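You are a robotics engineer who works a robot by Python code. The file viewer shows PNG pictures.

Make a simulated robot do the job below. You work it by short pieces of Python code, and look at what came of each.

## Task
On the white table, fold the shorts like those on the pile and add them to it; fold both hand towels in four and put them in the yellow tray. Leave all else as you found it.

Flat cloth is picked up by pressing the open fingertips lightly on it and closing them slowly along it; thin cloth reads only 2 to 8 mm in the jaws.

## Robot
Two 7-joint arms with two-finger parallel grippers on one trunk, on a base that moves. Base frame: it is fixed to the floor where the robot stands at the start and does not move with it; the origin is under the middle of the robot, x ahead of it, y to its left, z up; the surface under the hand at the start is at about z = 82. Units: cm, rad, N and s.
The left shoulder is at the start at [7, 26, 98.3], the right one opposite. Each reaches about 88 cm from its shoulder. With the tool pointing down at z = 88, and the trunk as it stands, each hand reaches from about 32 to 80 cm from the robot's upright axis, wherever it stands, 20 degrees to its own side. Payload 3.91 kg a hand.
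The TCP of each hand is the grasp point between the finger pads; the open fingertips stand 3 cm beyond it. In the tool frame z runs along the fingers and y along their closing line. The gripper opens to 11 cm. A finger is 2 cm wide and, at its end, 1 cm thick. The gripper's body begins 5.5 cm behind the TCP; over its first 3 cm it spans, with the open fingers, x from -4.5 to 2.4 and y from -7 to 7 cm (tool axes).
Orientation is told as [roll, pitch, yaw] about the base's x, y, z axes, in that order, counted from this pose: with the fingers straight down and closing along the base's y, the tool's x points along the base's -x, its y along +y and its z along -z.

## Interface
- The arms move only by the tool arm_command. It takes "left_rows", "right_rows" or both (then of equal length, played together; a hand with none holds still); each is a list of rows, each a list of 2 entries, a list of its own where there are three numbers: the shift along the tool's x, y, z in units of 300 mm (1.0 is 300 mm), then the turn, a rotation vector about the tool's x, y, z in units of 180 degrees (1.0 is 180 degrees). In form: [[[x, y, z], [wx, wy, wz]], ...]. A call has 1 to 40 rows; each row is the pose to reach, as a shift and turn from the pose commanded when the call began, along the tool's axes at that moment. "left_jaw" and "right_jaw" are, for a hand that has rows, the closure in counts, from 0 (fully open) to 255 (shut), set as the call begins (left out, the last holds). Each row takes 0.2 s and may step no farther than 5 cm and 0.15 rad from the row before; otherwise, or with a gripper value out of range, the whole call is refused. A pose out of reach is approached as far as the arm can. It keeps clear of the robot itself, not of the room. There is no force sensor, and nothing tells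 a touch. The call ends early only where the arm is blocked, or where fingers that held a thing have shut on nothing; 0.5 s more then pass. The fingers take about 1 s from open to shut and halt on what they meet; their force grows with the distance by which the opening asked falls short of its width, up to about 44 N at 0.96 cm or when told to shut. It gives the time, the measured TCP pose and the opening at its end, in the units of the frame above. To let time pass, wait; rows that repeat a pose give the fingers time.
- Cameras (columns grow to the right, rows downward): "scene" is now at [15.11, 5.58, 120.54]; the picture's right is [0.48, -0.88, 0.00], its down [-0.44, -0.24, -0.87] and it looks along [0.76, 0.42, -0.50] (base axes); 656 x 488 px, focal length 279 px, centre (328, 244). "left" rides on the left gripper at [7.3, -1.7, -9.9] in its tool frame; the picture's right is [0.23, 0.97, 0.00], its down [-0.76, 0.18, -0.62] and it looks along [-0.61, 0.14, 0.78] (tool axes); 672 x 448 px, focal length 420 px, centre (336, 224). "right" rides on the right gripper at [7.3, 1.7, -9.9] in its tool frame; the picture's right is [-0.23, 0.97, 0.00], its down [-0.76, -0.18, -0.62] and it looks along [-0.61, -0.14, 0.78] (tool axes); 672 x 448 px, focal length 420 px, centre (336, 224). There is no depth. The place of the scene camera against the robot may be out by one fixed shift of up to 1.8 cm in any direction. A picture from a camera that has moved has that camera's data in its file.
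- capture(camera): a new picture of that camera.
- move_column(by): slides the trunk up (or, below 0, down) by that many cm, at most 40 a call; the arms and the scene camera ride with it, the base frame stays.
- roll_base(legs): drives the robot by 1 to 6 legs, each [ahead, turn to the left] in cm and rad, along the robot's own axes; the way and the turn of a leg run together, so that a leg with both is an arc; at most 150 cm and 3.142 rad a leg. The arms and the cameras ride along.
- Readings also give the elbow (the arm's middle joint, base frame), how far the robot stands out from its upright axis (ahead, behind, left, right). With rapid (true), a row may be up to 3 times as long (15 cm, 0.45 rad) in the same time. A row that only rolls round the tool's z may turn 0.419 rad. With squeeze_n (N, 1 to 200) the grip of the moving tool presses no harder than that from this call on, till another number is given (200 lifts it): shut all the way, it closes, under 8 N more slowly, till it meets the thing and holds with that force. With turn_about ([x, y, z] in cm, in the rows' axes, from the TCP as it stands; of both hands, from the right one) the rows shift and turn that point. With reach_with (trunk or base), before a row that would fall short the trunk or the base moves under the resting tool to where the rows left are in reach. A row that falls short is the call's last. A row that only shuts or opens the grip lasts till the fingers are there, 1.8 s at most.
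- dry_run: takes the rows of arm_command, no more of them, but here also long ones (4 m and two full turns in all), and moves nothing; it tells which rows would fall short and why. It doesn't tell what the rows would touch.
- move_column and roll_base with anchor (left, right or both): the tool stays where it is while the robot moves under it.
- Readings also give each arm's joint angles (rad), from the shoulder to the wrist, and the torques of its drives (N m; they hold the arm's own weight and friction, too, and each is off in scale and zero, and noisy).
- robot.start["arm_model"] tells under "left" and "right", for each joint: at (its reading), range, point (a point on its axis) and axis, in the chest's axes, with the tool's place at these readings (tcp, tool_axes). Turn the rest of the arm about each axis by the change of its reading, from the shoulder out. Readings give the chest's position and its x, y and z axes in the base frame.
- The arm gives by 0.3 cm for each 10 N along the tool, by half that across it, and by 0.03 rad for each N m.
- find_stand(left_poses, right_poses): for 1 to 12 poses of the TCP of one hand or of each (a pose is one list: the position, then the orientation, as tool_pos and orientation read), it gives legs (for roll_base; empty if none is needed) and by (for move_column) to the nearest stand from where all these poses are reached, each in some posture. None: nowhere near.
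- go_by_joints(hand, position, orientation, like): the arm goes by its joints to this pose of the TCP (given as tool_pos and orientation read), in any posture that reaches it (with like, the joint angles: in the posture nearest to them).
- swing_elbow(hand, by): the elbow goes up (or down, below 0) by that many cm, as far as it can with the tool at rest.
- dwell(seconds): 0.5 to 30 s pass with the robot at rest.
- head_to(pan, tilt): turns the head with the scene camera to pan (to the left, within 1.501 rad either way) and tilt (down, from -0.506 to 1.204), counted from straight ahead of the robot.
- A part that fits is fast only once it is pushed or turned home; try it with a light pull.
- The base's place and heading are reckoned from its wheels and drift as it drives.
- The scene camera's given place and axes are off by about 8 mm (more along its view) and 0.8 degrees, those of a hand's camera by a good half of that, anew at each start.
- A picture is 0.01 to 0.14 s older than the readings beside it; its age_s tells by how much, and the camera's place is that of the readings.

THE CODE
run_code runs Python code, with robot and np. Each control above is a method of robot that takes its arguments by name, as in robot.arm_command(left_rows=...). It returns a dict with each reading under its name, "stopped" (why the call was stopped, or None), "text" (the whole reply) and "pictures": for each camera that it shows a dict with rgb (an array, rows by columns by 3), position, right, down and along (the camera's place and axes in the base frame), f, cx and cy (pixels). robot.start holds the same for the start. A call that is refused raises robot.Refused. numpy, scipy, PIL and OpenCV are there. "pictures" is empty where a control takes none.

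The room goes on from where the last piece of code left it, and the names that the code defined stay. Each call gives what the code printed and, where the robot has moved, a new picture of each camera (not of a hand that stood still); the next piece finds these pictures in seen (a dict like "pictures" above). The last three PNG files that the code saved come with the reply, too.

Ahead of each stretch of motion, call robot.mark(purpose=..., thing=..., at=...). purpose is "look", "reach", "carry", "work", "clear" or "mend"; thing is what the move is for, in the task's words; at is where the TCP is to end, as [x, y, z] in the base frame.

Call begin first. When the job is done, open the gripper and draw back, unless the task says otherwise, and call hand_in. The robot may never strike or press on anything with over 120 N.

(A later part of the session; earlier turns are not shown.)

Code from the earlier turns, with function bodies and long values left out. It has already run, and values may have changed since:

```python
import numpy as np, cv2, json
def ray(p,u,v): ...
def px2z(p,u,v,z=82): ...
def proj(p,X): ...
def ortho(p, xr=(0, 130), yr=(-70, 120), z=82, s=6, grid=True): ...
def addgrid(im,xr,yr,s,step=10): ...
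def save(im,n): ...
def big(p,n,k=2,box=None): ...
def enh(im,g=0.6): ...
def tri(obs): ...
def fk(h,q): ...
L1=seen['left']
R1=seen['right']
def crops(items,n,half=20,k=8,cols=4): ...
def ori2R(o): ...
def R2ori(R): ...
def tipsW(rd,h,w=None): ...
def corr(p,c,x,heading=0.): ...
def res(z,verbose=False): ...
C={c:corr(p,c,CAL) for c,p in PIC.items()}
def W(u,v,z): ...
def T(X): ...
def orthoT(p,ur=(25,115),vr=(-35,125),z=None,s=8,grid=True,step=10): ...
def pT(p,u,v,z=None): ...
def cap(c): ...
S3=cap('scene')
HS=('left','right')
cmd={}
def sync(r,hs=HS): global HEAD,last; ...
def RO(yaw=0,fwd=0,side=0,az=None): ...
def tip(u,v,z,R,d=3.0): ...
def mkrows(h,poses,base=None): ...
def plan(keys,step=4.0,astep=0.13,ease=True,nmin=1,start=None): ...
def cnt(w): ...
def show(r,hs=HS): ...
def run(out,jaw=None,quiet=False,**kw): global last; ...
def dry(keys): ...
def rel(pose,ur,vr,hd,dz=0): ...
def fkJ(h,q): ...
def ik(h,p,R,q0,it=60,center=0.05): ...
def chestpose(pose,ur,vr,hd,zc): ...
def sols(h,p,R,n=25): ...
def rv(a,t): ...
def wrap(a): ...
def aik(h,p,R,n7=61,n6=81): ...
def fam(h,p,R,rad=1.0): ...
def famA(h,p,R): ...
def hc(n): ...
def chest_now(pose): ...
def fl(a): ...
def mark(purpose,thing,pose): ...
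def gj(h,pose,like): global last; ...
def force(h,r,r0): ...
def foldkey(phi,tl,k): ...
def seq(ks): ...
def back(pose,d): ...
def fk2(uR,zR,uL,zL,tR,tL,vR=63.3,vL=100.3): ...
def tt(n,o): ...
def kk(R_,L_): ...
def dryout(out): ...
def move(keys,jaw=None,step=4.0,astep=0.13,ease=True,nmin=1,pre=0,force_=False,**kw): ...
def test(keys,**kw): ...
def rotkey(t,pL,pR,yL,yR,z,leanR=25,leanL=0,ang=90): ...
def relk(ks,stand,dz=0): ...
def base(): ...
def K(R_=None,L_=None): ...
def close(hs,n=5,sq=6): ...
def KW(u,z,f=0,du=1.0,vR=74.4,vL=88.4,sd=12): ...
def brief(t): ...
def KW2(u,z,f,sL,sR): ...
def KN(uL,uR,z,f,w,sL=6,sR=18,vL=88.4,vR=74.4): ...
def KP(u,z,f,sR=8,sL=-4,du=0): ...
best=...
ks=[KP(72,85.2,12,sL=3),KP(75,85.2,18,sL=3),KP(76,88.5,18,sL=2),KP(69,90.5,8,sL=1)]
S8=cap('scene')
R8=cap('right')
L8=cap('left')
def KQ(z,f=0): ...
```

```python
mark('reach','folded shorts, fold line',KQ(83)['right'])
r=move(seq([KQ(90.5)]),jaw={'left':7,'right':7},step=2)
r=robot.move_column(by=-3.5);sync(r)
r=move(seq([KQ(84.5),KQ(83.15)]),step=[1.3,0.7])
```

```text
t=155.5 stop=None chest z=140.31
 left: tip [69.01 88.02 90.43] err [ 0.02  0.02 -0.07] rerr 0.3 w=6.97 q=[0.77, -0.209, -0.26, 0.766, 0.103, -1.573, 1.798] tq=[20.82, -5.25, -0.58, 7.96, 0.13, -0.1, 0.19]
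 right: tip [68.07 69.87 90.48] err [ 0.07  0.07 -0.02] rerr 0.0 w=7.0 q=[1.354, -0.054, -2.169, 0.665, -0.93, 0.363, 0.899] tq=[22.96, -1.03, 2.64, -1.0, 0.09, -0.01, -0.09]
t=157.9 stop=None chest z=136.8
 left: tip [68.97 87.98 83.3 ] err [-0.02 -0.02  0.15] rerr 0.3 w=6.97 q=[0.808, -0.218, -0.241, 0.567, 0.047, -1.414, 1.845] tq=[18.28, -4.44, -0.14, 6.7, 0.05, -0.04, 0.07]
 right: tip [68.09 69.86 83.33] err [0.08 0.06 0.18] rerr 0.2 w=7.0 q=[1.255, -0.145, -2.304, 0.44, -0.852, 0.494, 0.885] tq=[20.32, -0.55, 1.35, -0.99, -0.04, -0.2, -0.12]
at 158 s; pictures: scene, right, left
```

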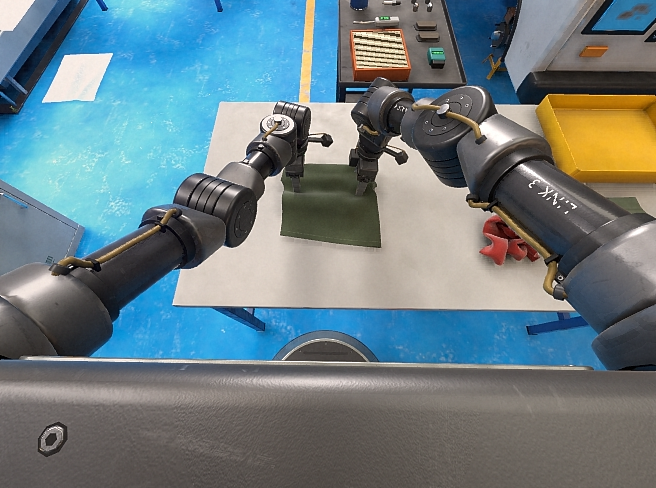

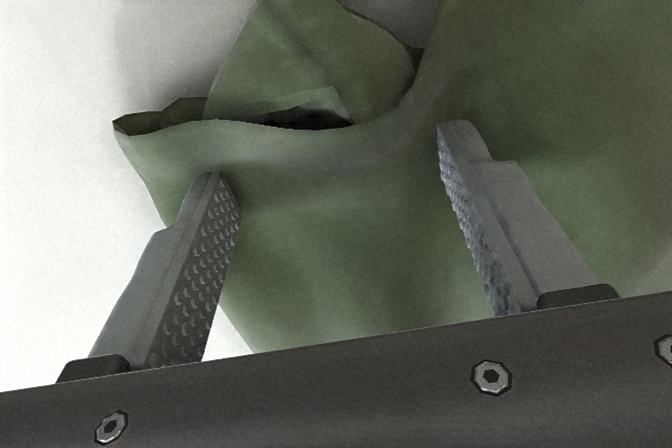

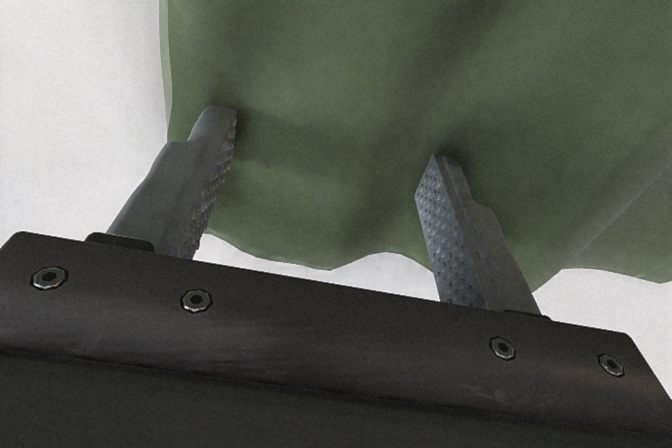

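```python
g=KQ(83.05)
mark('work','folded shorts, pinch the fold line',g['right'])
r=run({h:[g[h]]*10 for h in HS},jaw={h:0 for h in HS},squeeze_n=7)
```

```text
t=162.6 stop=None chest z=136.78
 left: tip [69.05 87.95 83.29] err [ 0.03 -0.04  0.24] rerr 0.5 w=2.14 q=[0.799, -0.218, -0.239, 0.586, 0.052, -1.412, 1.843] tq=[17.47, -3.11, -0.42, 5.76, 0.14, -0.14, 0.07]
 right: tip [68.1  69.87 83.21] err [0.1  0.07 0.16] rerr 0.3 w=1.67 q=[1.244, -0.159, -2.321, 0.403, -0.852, 0.52, 0.874] tq=[18.77, -0.67, 0.81, -0.87, -0.52, 0.01, -0.05]
at 163 s; pictures: scene, right, left
```

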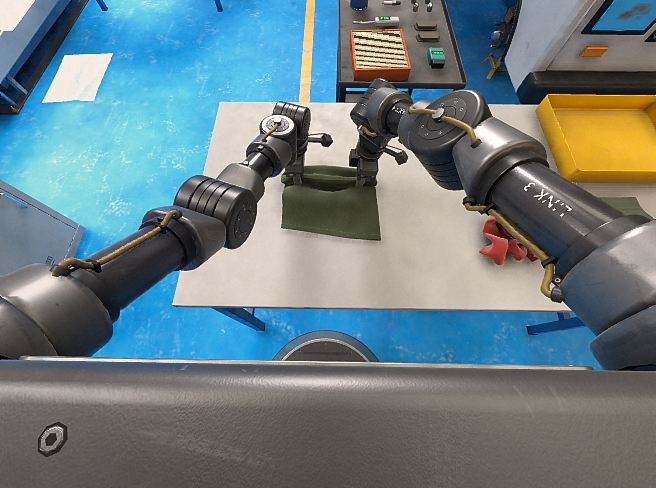

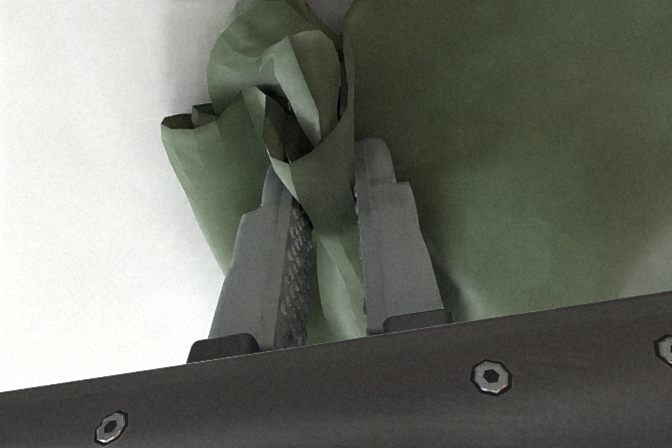

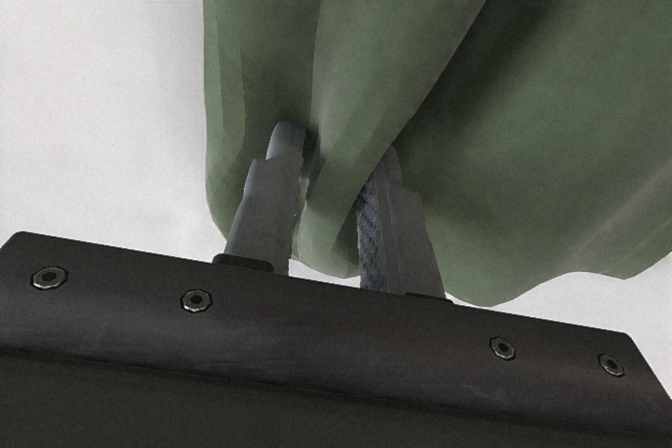

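```python
mark('carry','folded shorts',tip(44,-3,86,RO(90,0,0)))
r=run({h:[cmd[h]] for h in HS},jaw={'left':0,'right':0},squeeze_n=14,quiet=True)
r=move(seq([K((66,69.8,91,90,6,6),(66.6,88,91,90,6,0)),K((61,69.8,104,90,25,8),(61,88,104,90,25,-5))]),step=2.5)
r=robot.move_column(by=6);sync(r);show(r)
S9=cap('scene');big(S9,'a.png',6,(250,110,430,270))
```

```text
t=167.2 stop=None chest z=136.88
 left: tip [ 61.08  87.97 104.01] err [ 0.09 -0.03  0.01] rerr 0.2 w=1.12 q=[0.45, -0.061, -0.433, 1.929, 0.073, -1.932, 1.957] tq=[15.47, -4.57, 1.03, 7.12, 0.11, 0.45, 0.11]
 right: tip [ 61.07  69.79 103.89] err [ 0.08 -0.02 -0.11] rerr 0.2 w=1.16 q=[1.634, 0.333, -1.887, 1.888, -1.105, -0.463, 1.496] tq=[20.14, 0.66, 7.19, 1.23, 0.14, -0.57, -0.14]
t=168.9 stop=None chest z=142.83
 left: tip [ 61.07  88.06 109.94] err [0. 0. 0.] rerr 0.0 w=1.12 q=[0.447, -0.065, -0.424, 1.929, 0.061, -1.934, 1.96] tq=[15.84, -4.44, 0.9, 7.68, 0.11, 0.33, 0.11]
 right: tip [ 61.05  69.82 109.87] err [0. 0. 0.] rerr 0.0 w=1.16 q=[1.642, 0.33, -1.899, 1.892, -1.094, -0.457, 1.501] tq=[21.01, 1.3, 7.14, 1.54, 0.06, -0.53, -0.13]
at 170 s; pictures: scene, right, left, a.png
```

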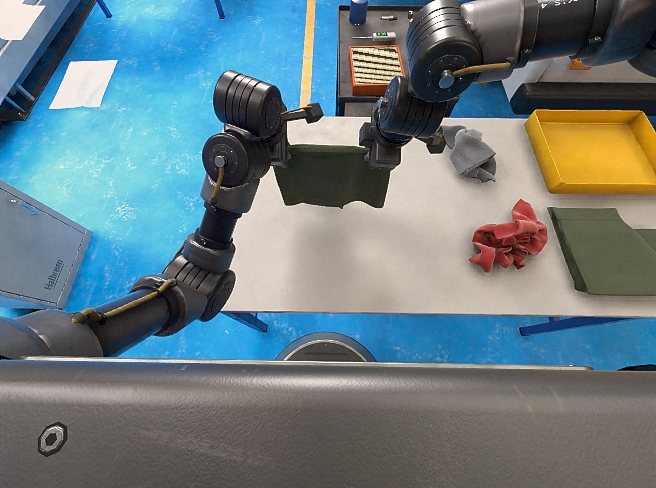

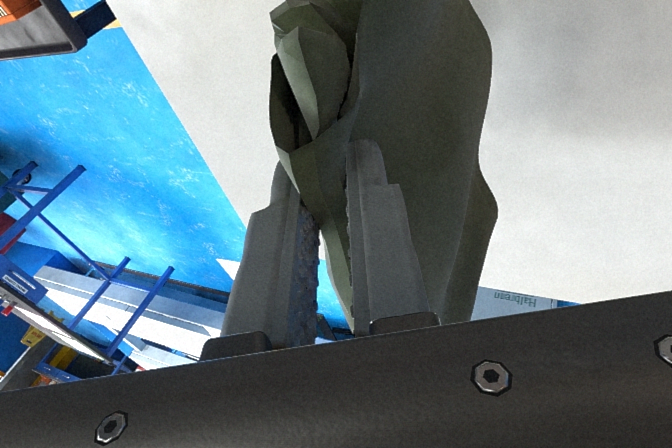

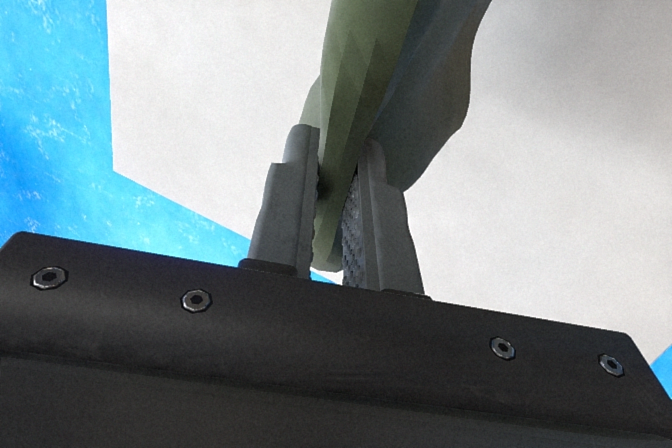

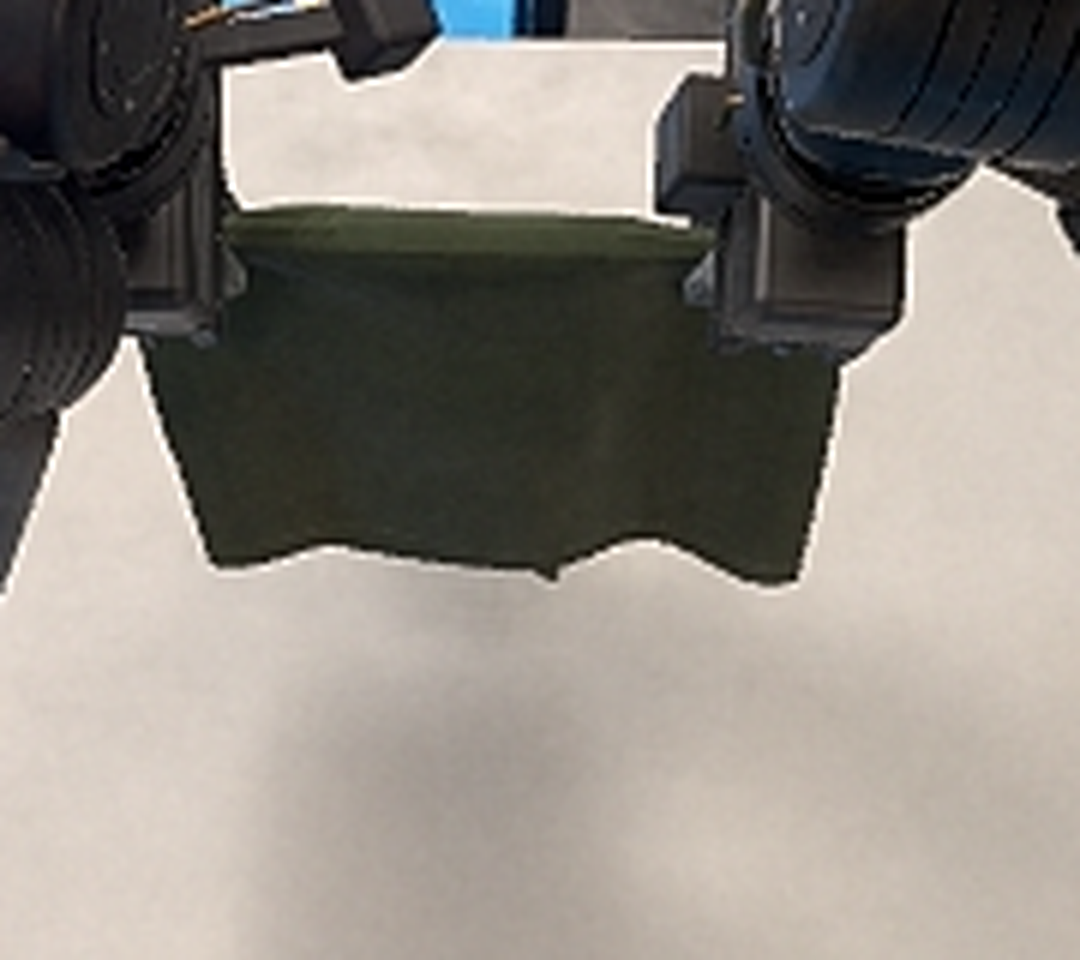

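```python
def KL(u,z,f,vL=5.9,vR=-12.3,sR=8,sL=-4): return K((u,vR,z,90,f,sR),(u,vL,z,90,f,sL))
lay=[KL(67,110,25),KL(60,104,22),KL(50,95,12,sL=-2),KL(41,87,0,sL=0),KL(41,85.5,-5,sL=0),KL(36,85.5,-10,sL=0)]
for stand in((2,-5,0),(3,8,-14),(3,15,-22),(4,22,-28),(6,22,-32)):
    print(stand,brief(dryout(plan(seq(relk(lay,stand))))))
save(orthoT(S9,(28,110),(-30,50),s=10,step=5,z=83.8),'a.png')
```

```text
(2, -5, 0) OK
(3, 8, -14) OK
(3, 15, -22) OK
(4, 22, -28) left : row 22, 23 (row 22: the arm would meet the robot's body; short by 0.8 cm and 0.017 rad
(6, 22, -32) OK
at 173 s; pictures: scene, a.png
```

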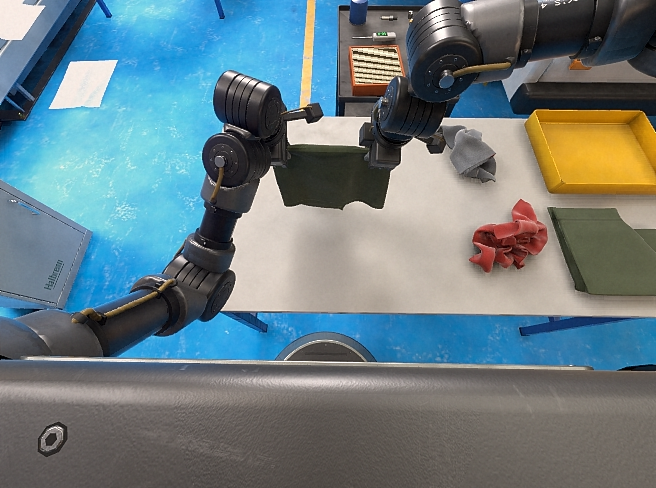

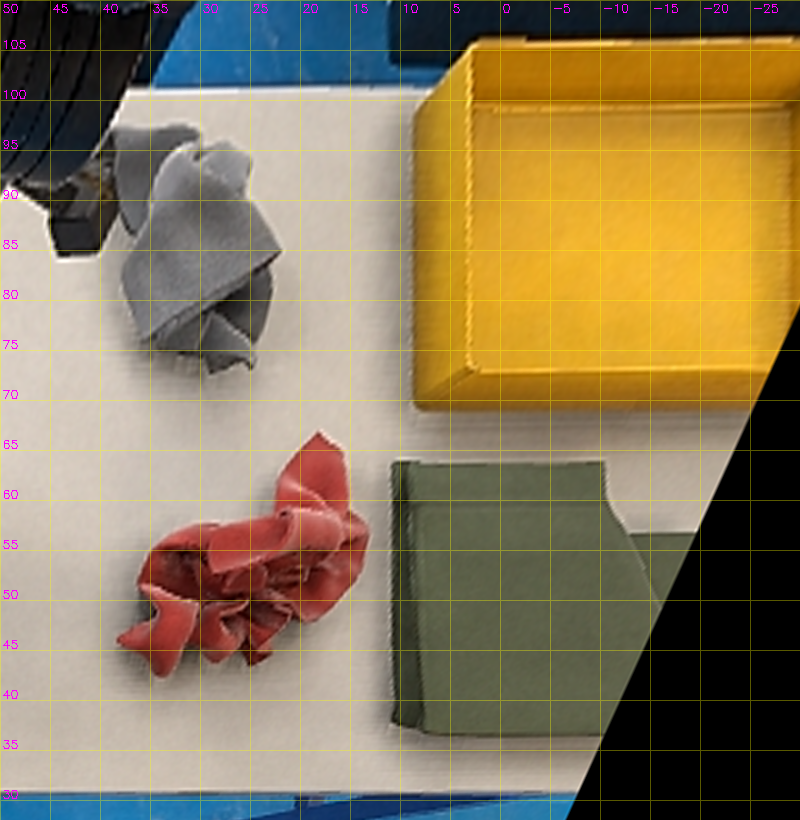

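```python
mark('carry','folded shorts, to the pile',KL(60,113,25)['right'])
r=move(seq([K((60,69.8,113.5,90,34,8),(60,88,113.5,90,34,-5))]),step=2)
r=robot.roll_base(legs=[[-14,float(np.radians(-90))],[66.5,0],[12.3,float(np.radians(72))]]);sync(r);show(r);print(base())
S10=cap('scene');save(orthoT(S10,(25,110),(-35,50),s=10,step=5,z=83.8),'a.png')
```

```text
t=173.6 stop=None chest z=142.83
 left: tip [ 60.01  87.95 113.51] err [-0.   -0.04  0.  ] rerr 0.4 w=1.12 q=[0.443, 0.012, -0.52, 2.087, 0.03, -1.904, 2.084] tq=[13.8, -3.74, 1.97, 6.53, 0.31, 0.49, 0.12]
 right: tip [ 60.04  69.74 113.54] err [ 0.03 -0.07  0.03] rerr 0.4 w=1.16 q=[1.702, 0.314, -1.906, 2.068, -1.196, -0.642, 1.705] tq=[19.78, 0.87, 6.97, 1.07, -0.04, -0.65, -0.16]
t=184.8 stop=None chest z=142.83
 left: tip [ 56.87   2.45 113.53] err [0. 0. 0.] rerr 0.0 w=0.82 q=[0.449, 0.014, -0.525, 2.084, 0.03, -1.911, 2.096] tq=[14.92, -2.85, 1.49, 6.65, 0.16, 0.51, 0.24]
 right: tip [ 51.14 -14.72 113.58] err [0. 0. 0.] rerr 0.0 w=1.09 q=[1.7, 0.312, -1.902, 2.065, -1.197, -0.635, 1.702] tq=[19.93, 1.03, 7.13, 1.35, 0.07, -0.78, -0.17]
[  1.8  11.9 -18.8]
at 186 s; pictures: scene, right, left, a.png
```

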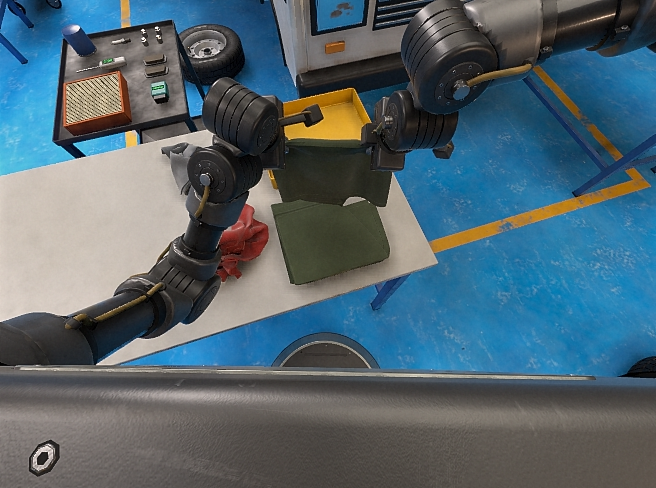

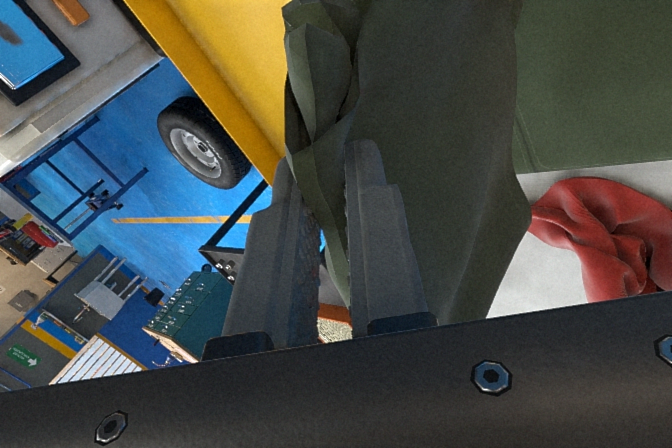

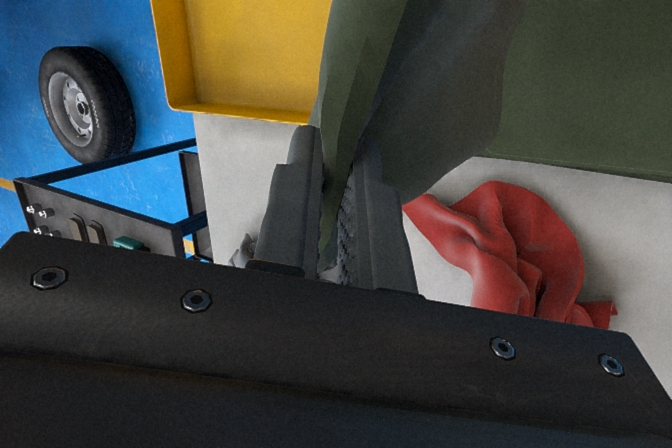

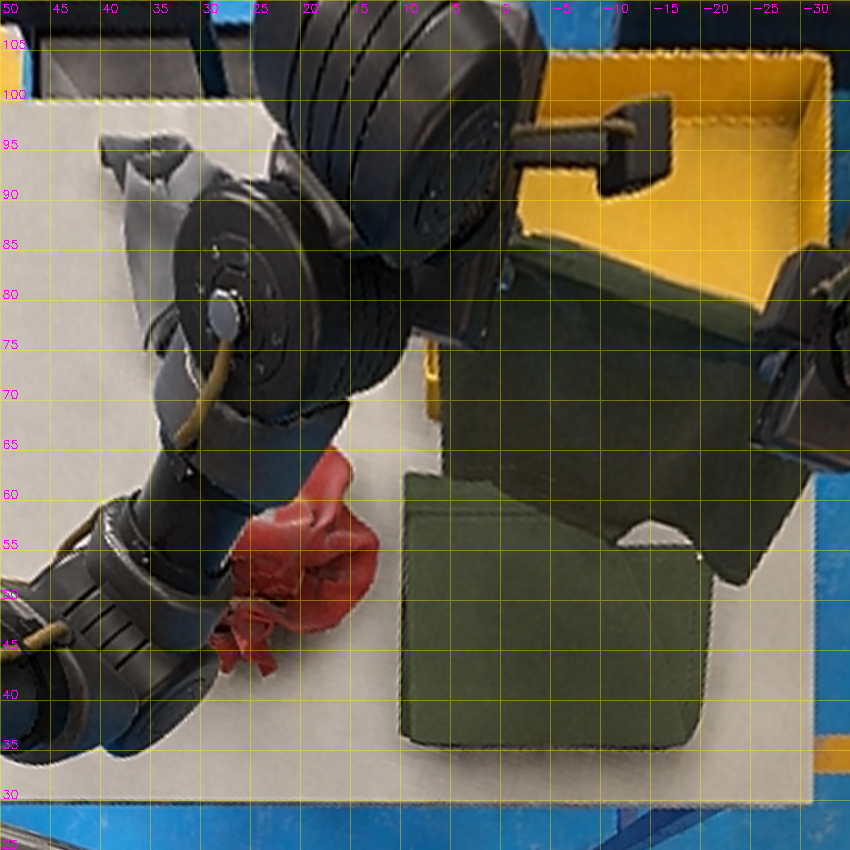

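```python
def KL(u,z,f,vL=6.5,vR=-11.7,sR=6,sL=-3): return K((u,vR,z,90,f,sR),(u,vL,z,90,f,sL))
ks=[KL(65,112,27),KL(66,108.5,22),KL(63,104.5,18),KL(58.5,100.8,14),KL(50,96,10)]
k2=[KL(43,91,3,sL=0),KL(38.8,87.5,-5,sL=0)]
print(brief(dryout(plan(seq(ks+k2),step=2.5))))
mark('carry','folded shorts, onto the pile',k2[-1]['right'])
r=move(seq(ks),step=[3,2,2,2,2.2])
S10=cap('scene');save(orthoT(S10,(25,80),(-35,25),s=14,step=5,z=84.5),'a.png')
```

```text
OK
t=191.8 stop=None chest z=142.95
 left: tip [50.01  6.55 95.98] err [ 0.01  0.04 -0.02] rerr 0.3 w=0.78 q=[0.239, 0.031, -0.559, 1.838, 0.168, -1.88, 2.297] tq=[11.67, -4.25, 1.04, 7.8, 0.12, -0.05, 0.1]
 right: tip [ 49.97 -11.6   95.98] err [-0.04  0.1  -0.02] rerr 0.3 w=1.05 q=[1.396, 0.223, -1.965, 1.527, -0.942, -0.237, 0.944] tq=[20.72, 0.17, 6.92, 2.16, 0.27, -0.15, -0.11]
at 192 s; pictures: scene, right, left, a.png
```

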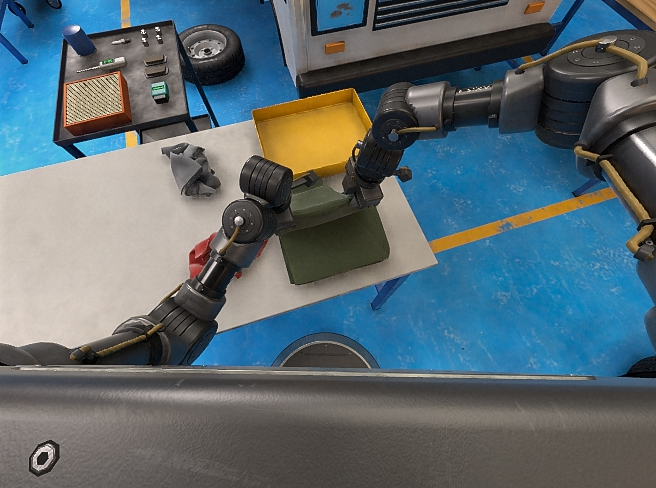

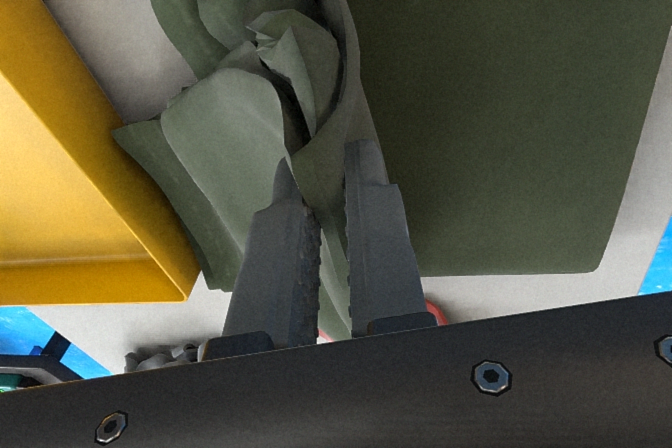

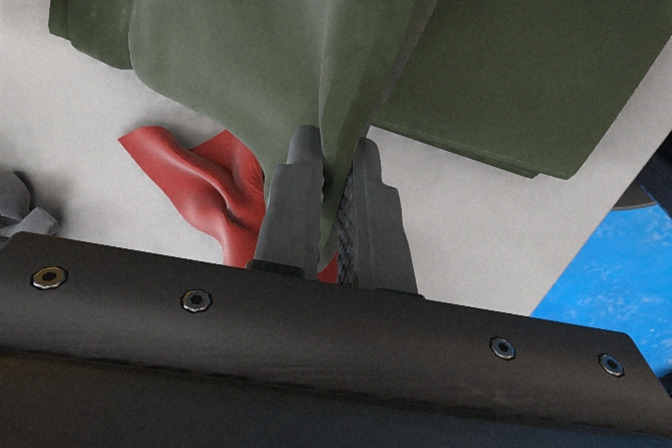

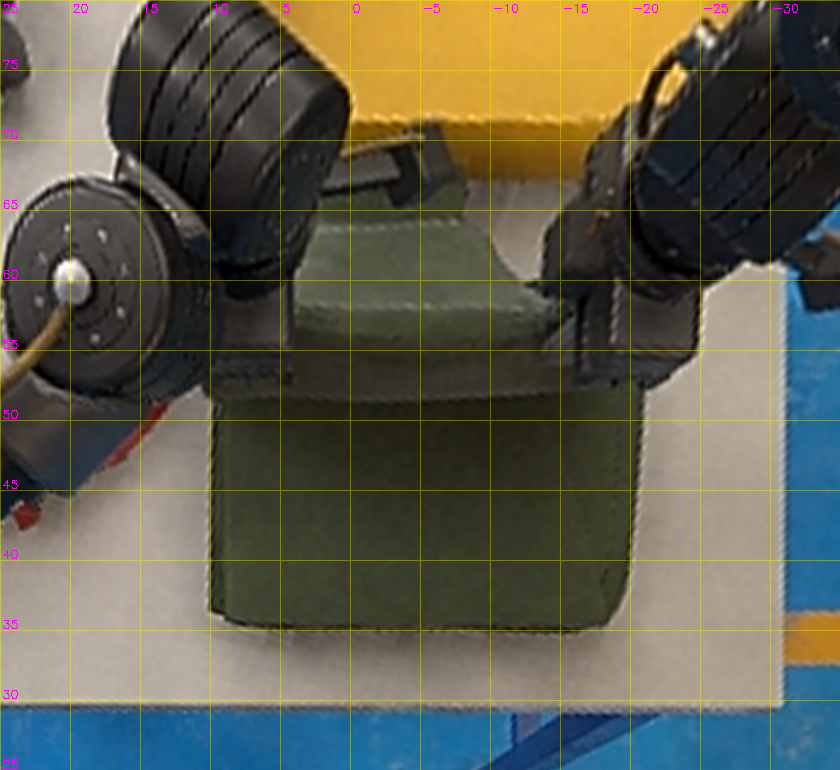

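```python
r=move(seq([KL(43,91.5,3,sL=0),KL(38.8,88,-5,sL=0)]),step=1.8)
S10=cap('scene');R10=cap('right');L10=cap('left');save(orthoT(S10,(25,80),(-35,25),s=14,step=5,z=86),'a.png')
```

```text
t=194.3 stop=None chest z=142.87
 left: tip [38.84  6.55 88.07] err [0.04 0.06 0.07] rerr 0.3 w=0.82 q=[0.052, -0.052, -0.55, 1.751, 0.173, -1.88, 2.286] tq=[6.5, -4.98, -1.03, 6.95, -0.04, -0.51, 0.17]
 right: tip [ 38.83 -11.61  88.04] err [0.02 0.09 0.04] rerr 0.2 w=1.05 q=[1.253, 0.23, -2.037, 1.534, -0.979, -0.162, 0.96] tq=[19.02, 0.53, 5.51, 3.77, -0.16, 0.16, -0.07]
at 194 s; pictures: scene, right, left, a.png
```

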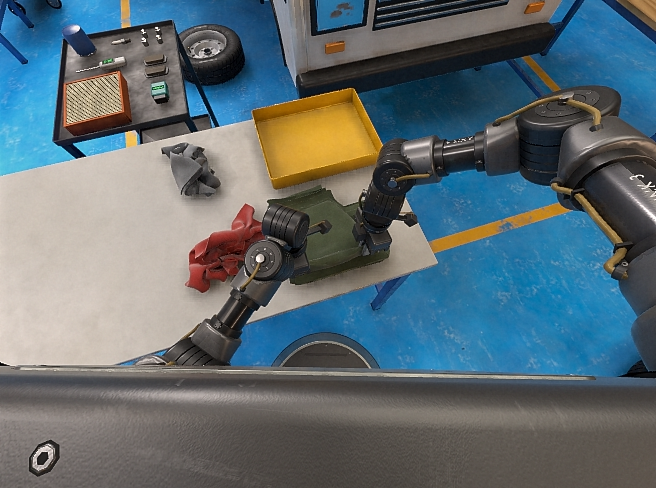

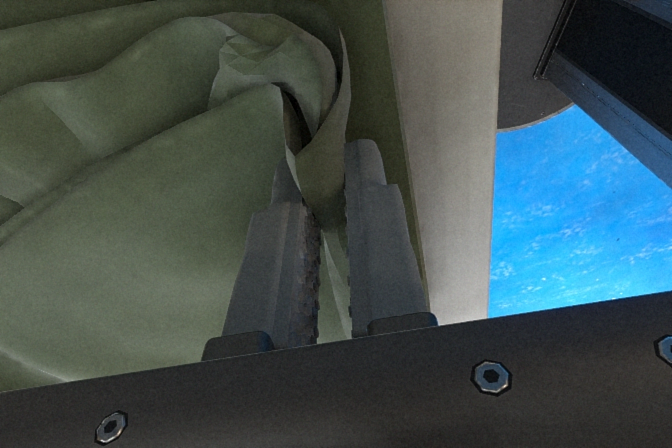

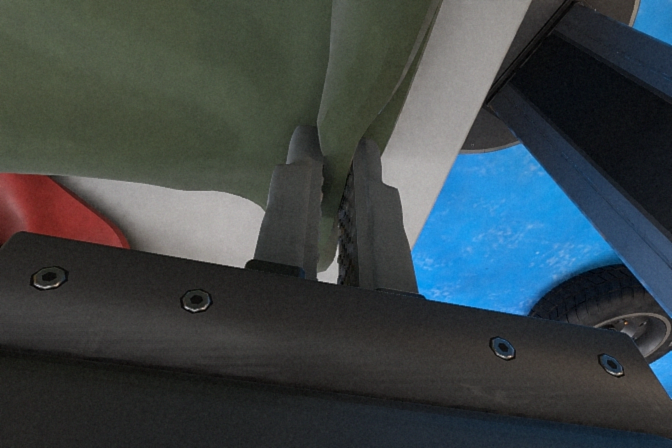

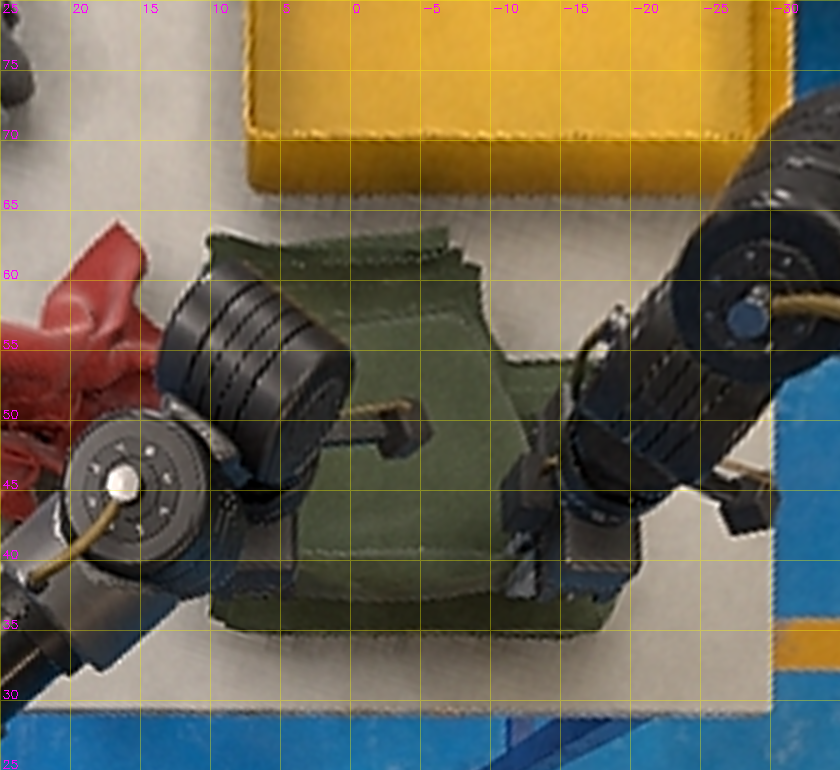

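```python
ks=[KL(37,88,-5,sL=0),KL(33,88,-5,sL=0),KL(31,90,-2,sL=0),K((31,-16,97,90,10,8),(33,16,97,70,10,-5))]
print(brief(dryout(plan(seq(ks),step=[1,1.5,2,3]))))
mark('clear','folded shorts',ks[-1]['right'])
r=move(seq(ks),jaw={'left':5,'right':5},step=[1,1.5,2,3],pre=1,squeeze_n=200)
S10=cap('scene');R10=cap('right');L10=cap('left');save(orthoT(S10,(25,80),(-35,25),s=14,step=5,z=86),'a.png')
save(cv2.resize(enh(S10['rgb'][170:300,240:420],0.65),None,fx=7,fy=7,interpolation=cv2.INTER_CUBIC),'b.png')
```

```text
OK
t=198.4 stop=None chest z=142.82
 left: tip [33.03 16.01 96.89] err [ 0.02  0.01 -0.11] rerr 0.2 w=5.03 q=[-0.106, 0.335, -0.778, 2.388, 0.089, -1.922, 2.3] tq=[3.58, 0.72, 0.52, 7.54, 0.02, 0.21, 0.14]
 right: tip [ 30.99 -15.96  97.02] err [0.   0.04 0.02] rerr 0.2 w=4.96 q=[1.365, 0.569, -2.059, 2.211, -0.942, -0.602, 1.138] tq=[15.85, 1.17, 5.32, 4.66, 0.4, -0.16, -0.09]
at 198 s; pictures: scene, right, left, a.png, b.png
```

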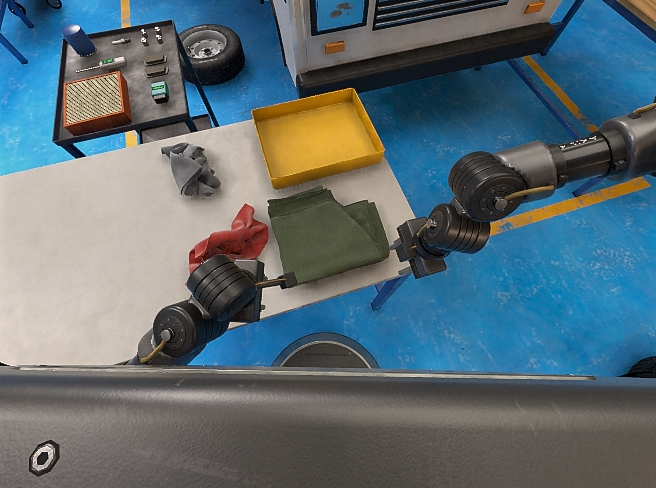

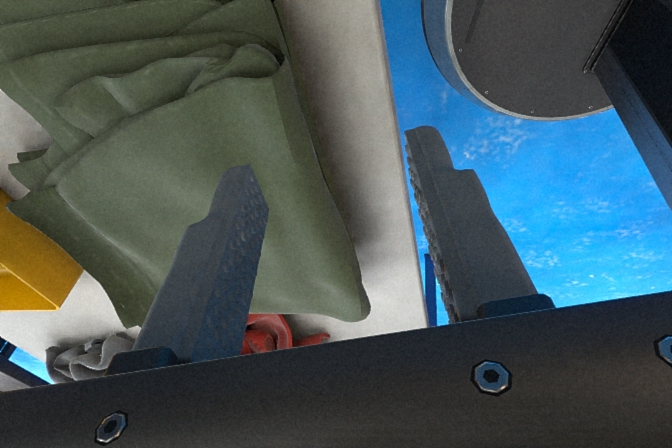

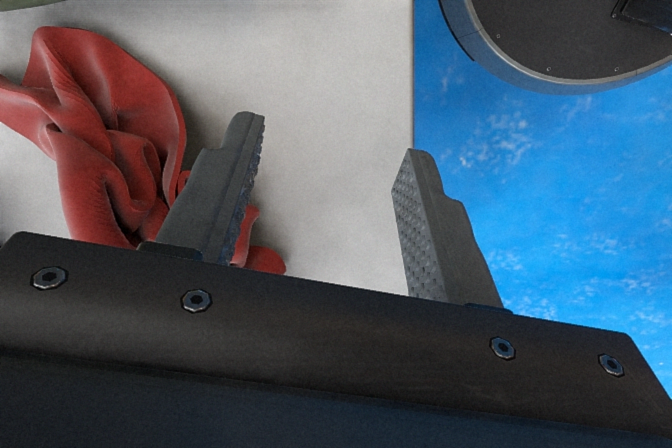

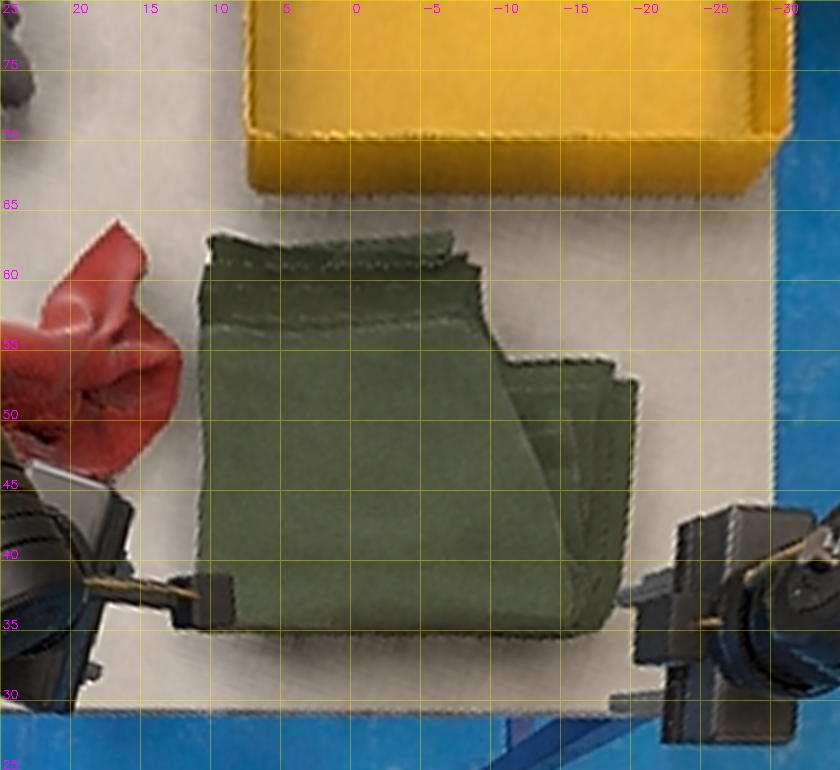

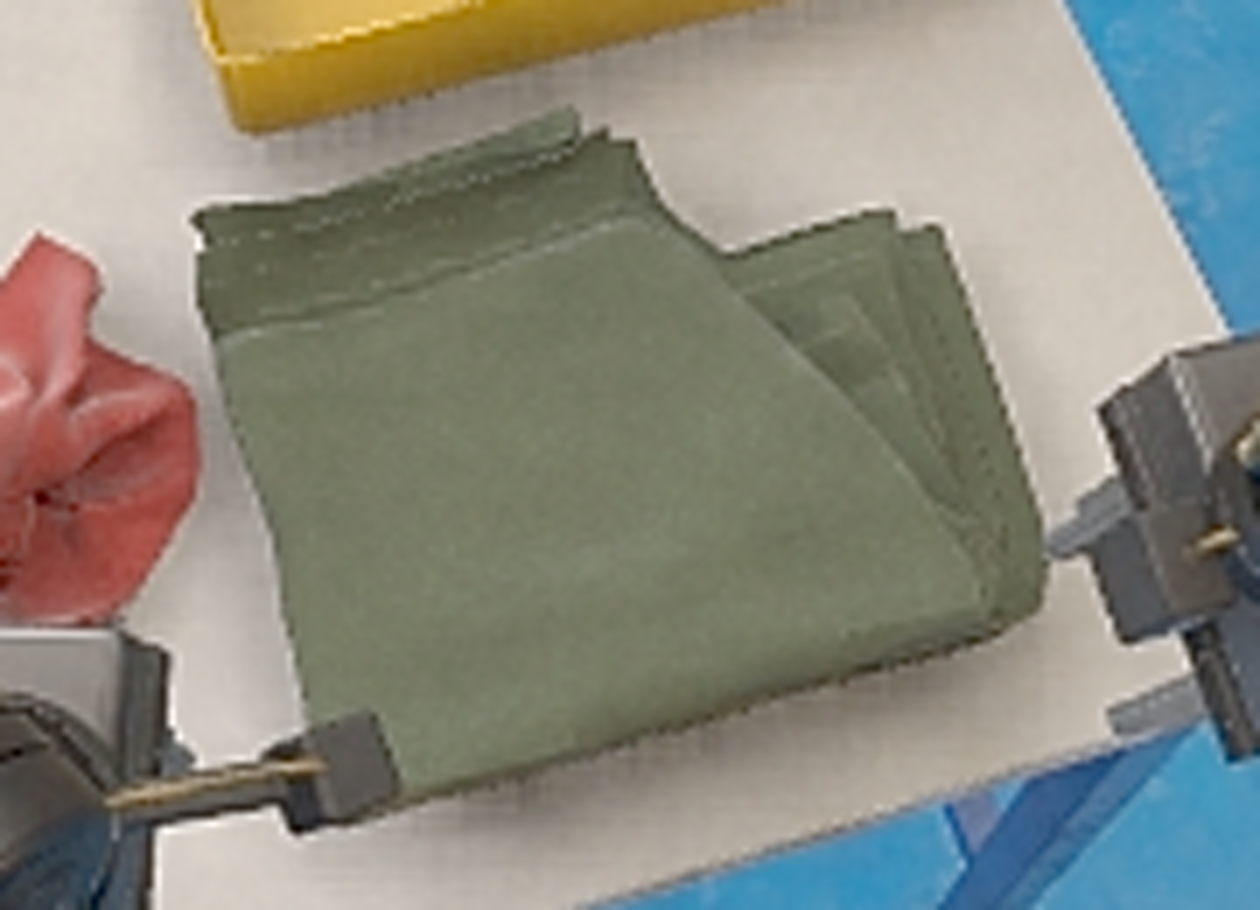

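```python
tt('top waist corner',[(S10,330.7,190.4),(R10,8,207)])
tt('seam corner',[(S10,333,200.5),(R10,55,185)])
tt('fold right corner',[(S10,381,257),(R10,278,66)])
tt('left waist',[(S10,268,206),(R10,124,328)])
tt('lower waist corner',[(S10,322,185.3),(R10,8,165)])
tt('pile hem corner',[(S10,367.3,200),(R10,0,70)])
save(cv2.resize(enh(R10['rgb'][0:380,0:400],0.7),None,fx=3,fy=3,interpolation=cv2.INTER_CUBIC),'b.png')
```

```text
top waist corner [59.33 -8.9  88.66] [[0.4, -0.8], [4.4, -0.0]]
seam corner [56.93 -8.77 86.36] [[0.0, -0.1], [0.4, -0.0]]
fold right corner [ 35.42 -15.47  86.98] [[-0.0, -0.3], [1.3, -0.3]]
left waist [60.77  9.68 88.55] [[0.9, -4.0], [12.2, -1.8]]
lower waist corner [66.33 -8.15 81.8 ] [[0.0, -0.1], [0.3, 0.0]]
pile hem corner [ 53.28 -18.18  86.68] [[-0.7, 1.6], [-10.6, -1.4]]
at 198 s; pictures: b.png
```

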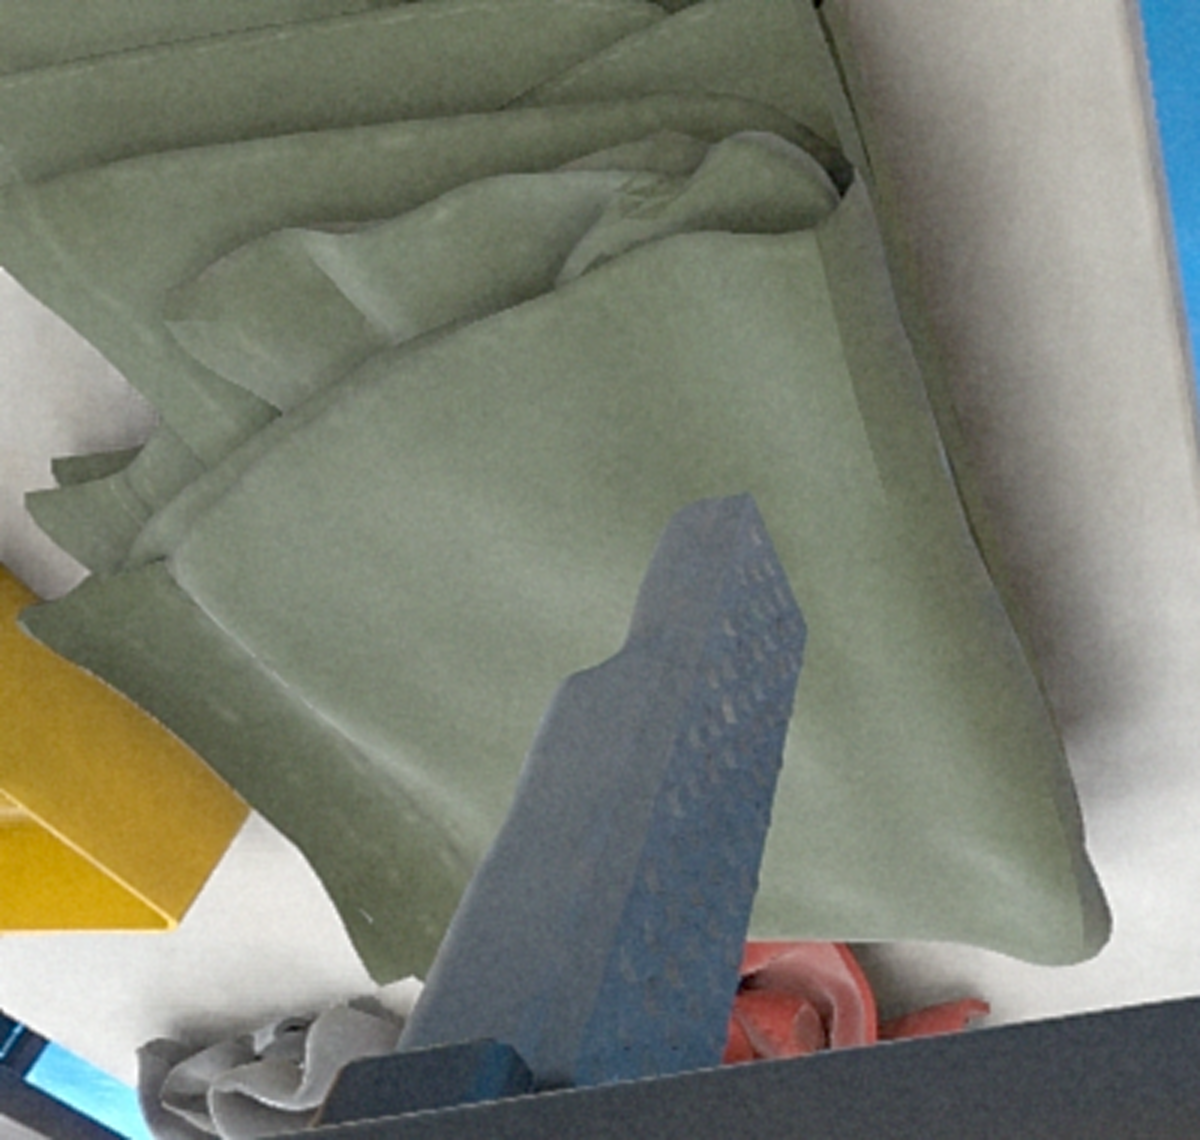

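```python
def zoom(p,c,half,size=440,g=0.7):
    u,v=proj(p,c)[0];u=int(u);v=int(v)
    im=cv2.copyMakeBorder(p['rgb'],300,300,300,300,cv2.BORDER_CONSTANT)[v+300-half:v+300+half,u+300-half:u+300+half]
    t=cv2.resize(enh(im,g),(size,size),interpolation=cv2.INTER_CUBIC);cv2.putText(t,f'{u-half},{v-half} k={size/2/half:.2f}',(3,14),0,0.5,(0,0,255),1);return t
c=W(56,27,85)
save(np.vstack([np.hstack([zoom(C['S0'],c,80),zoom(C['S1'],c,100),zoom(C['S2'],c,80)]),np.hstack([zoom(S3,c,66),zoom(C['R1'],c,135),zoom(S9,W(53.6,26,85),48)])]),'a.png')
save(np.hstack([cv2.resize(enh(R1['rgb'][0:200,350:672],0.7),None,fx=2.2,fy=2.2,interpolation=cv2.INTER_CUBIC),cv2.resize(enh(L1['rgb'][0:200,0:260],0.7),None,fx=2.2,fy=2.2,interpolation=cv2.INTER_CUBIC)]),'b.png')
```

```text
at 198 s; pictures: a.png, b.png
```

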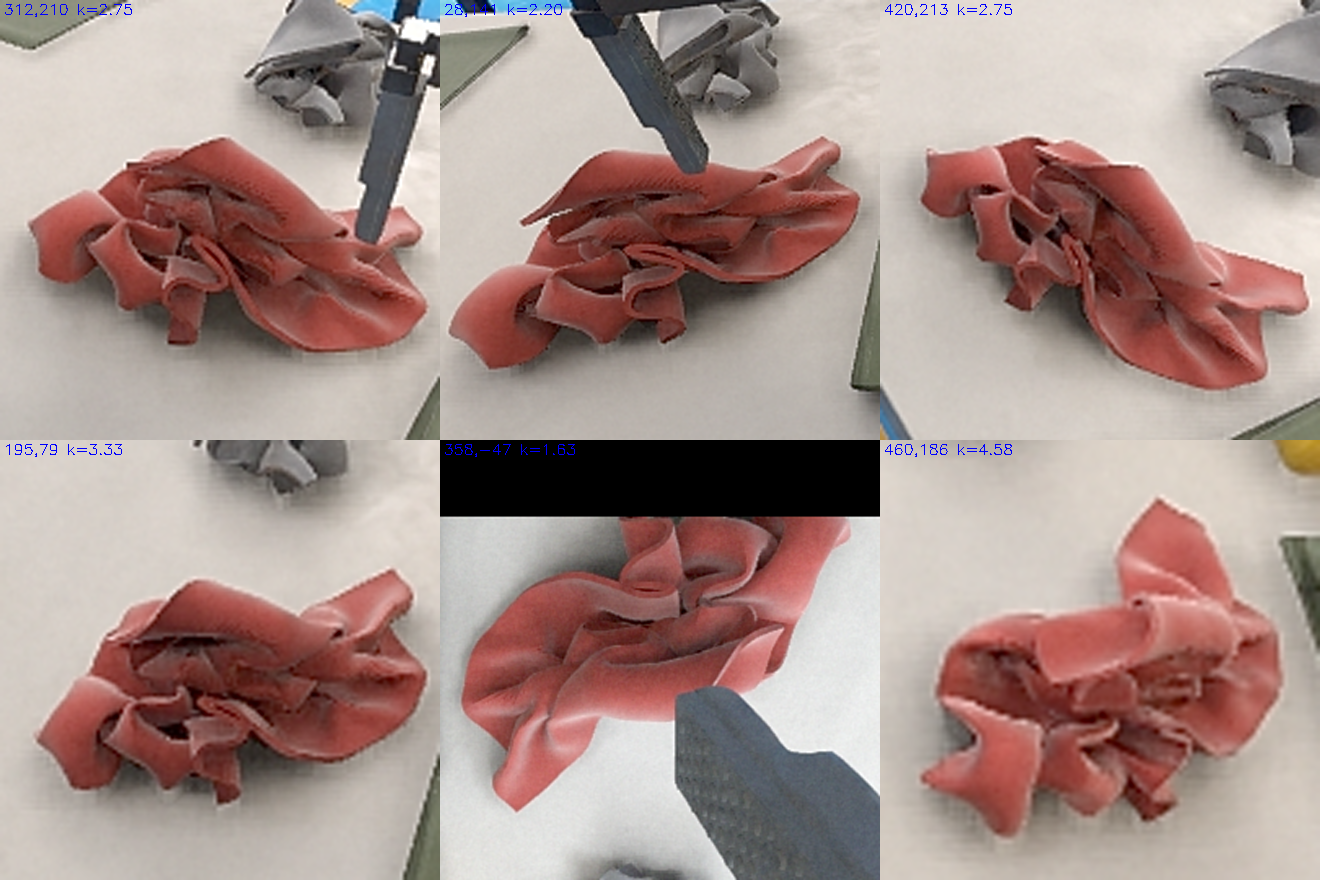

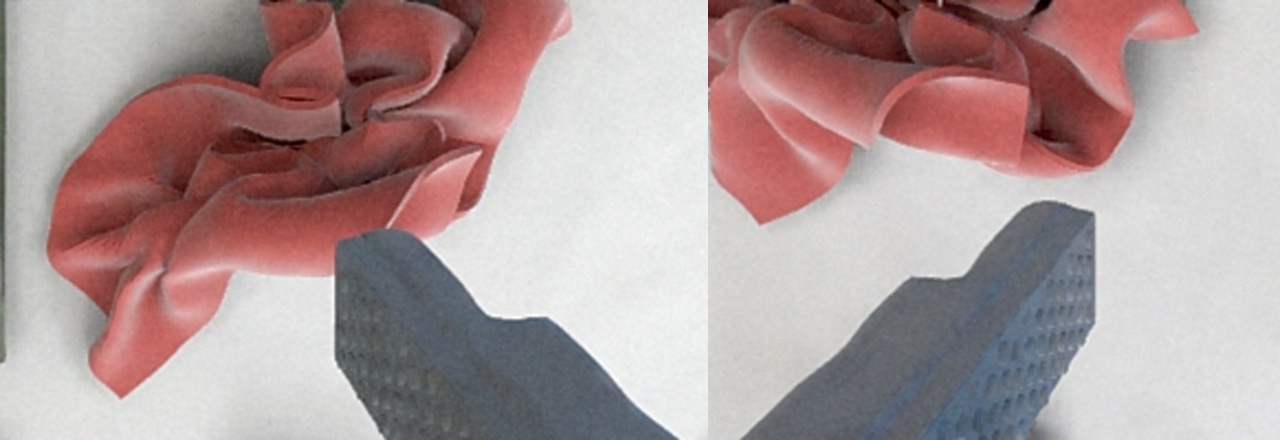

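```python
robot.mark(purpose='reach',thing='red hand towel',at=fl(W(42,5,100).round(1)))
r=robot.roll_base(legs=[[0,float(np.radians(35))]]);sync(r);show(r);print(base())
S11=cap('scene');R11=cap('right');L11=cap('left')
c=W(53,26,85)
save(np.hstack([zoom(S11,c,50,660),zoom(R11,c,200,660)]),'a.png')
```

```text
t=200.7 stop=None chest z=142.82
 left: tip [24.76 33.25 96.86] err [0. 0. 0.] rerr 0.0 w=5.03 q=[-0.11, 0.335, -0.778, 2.388, 0.091, -1.92, 2.299] tq=[3.26, 0.68, 0.8, 7.6, 0.02, 0.07, 0.16]
 right: tip [41.68  6.02 96.97] err [0. 0. 0.] rerr 0.0 w=4.96 q=[1.363, 0.569, -2.059, 2.211, -0.942, -0.602, 1.136] tq=[15.75, 1.34, 5.45, 5.08, 0.45, -0.18, -0.12]
[ 1.6 11.7 16.7]
at 201 s; pictures: scene, right, left, a.png
```

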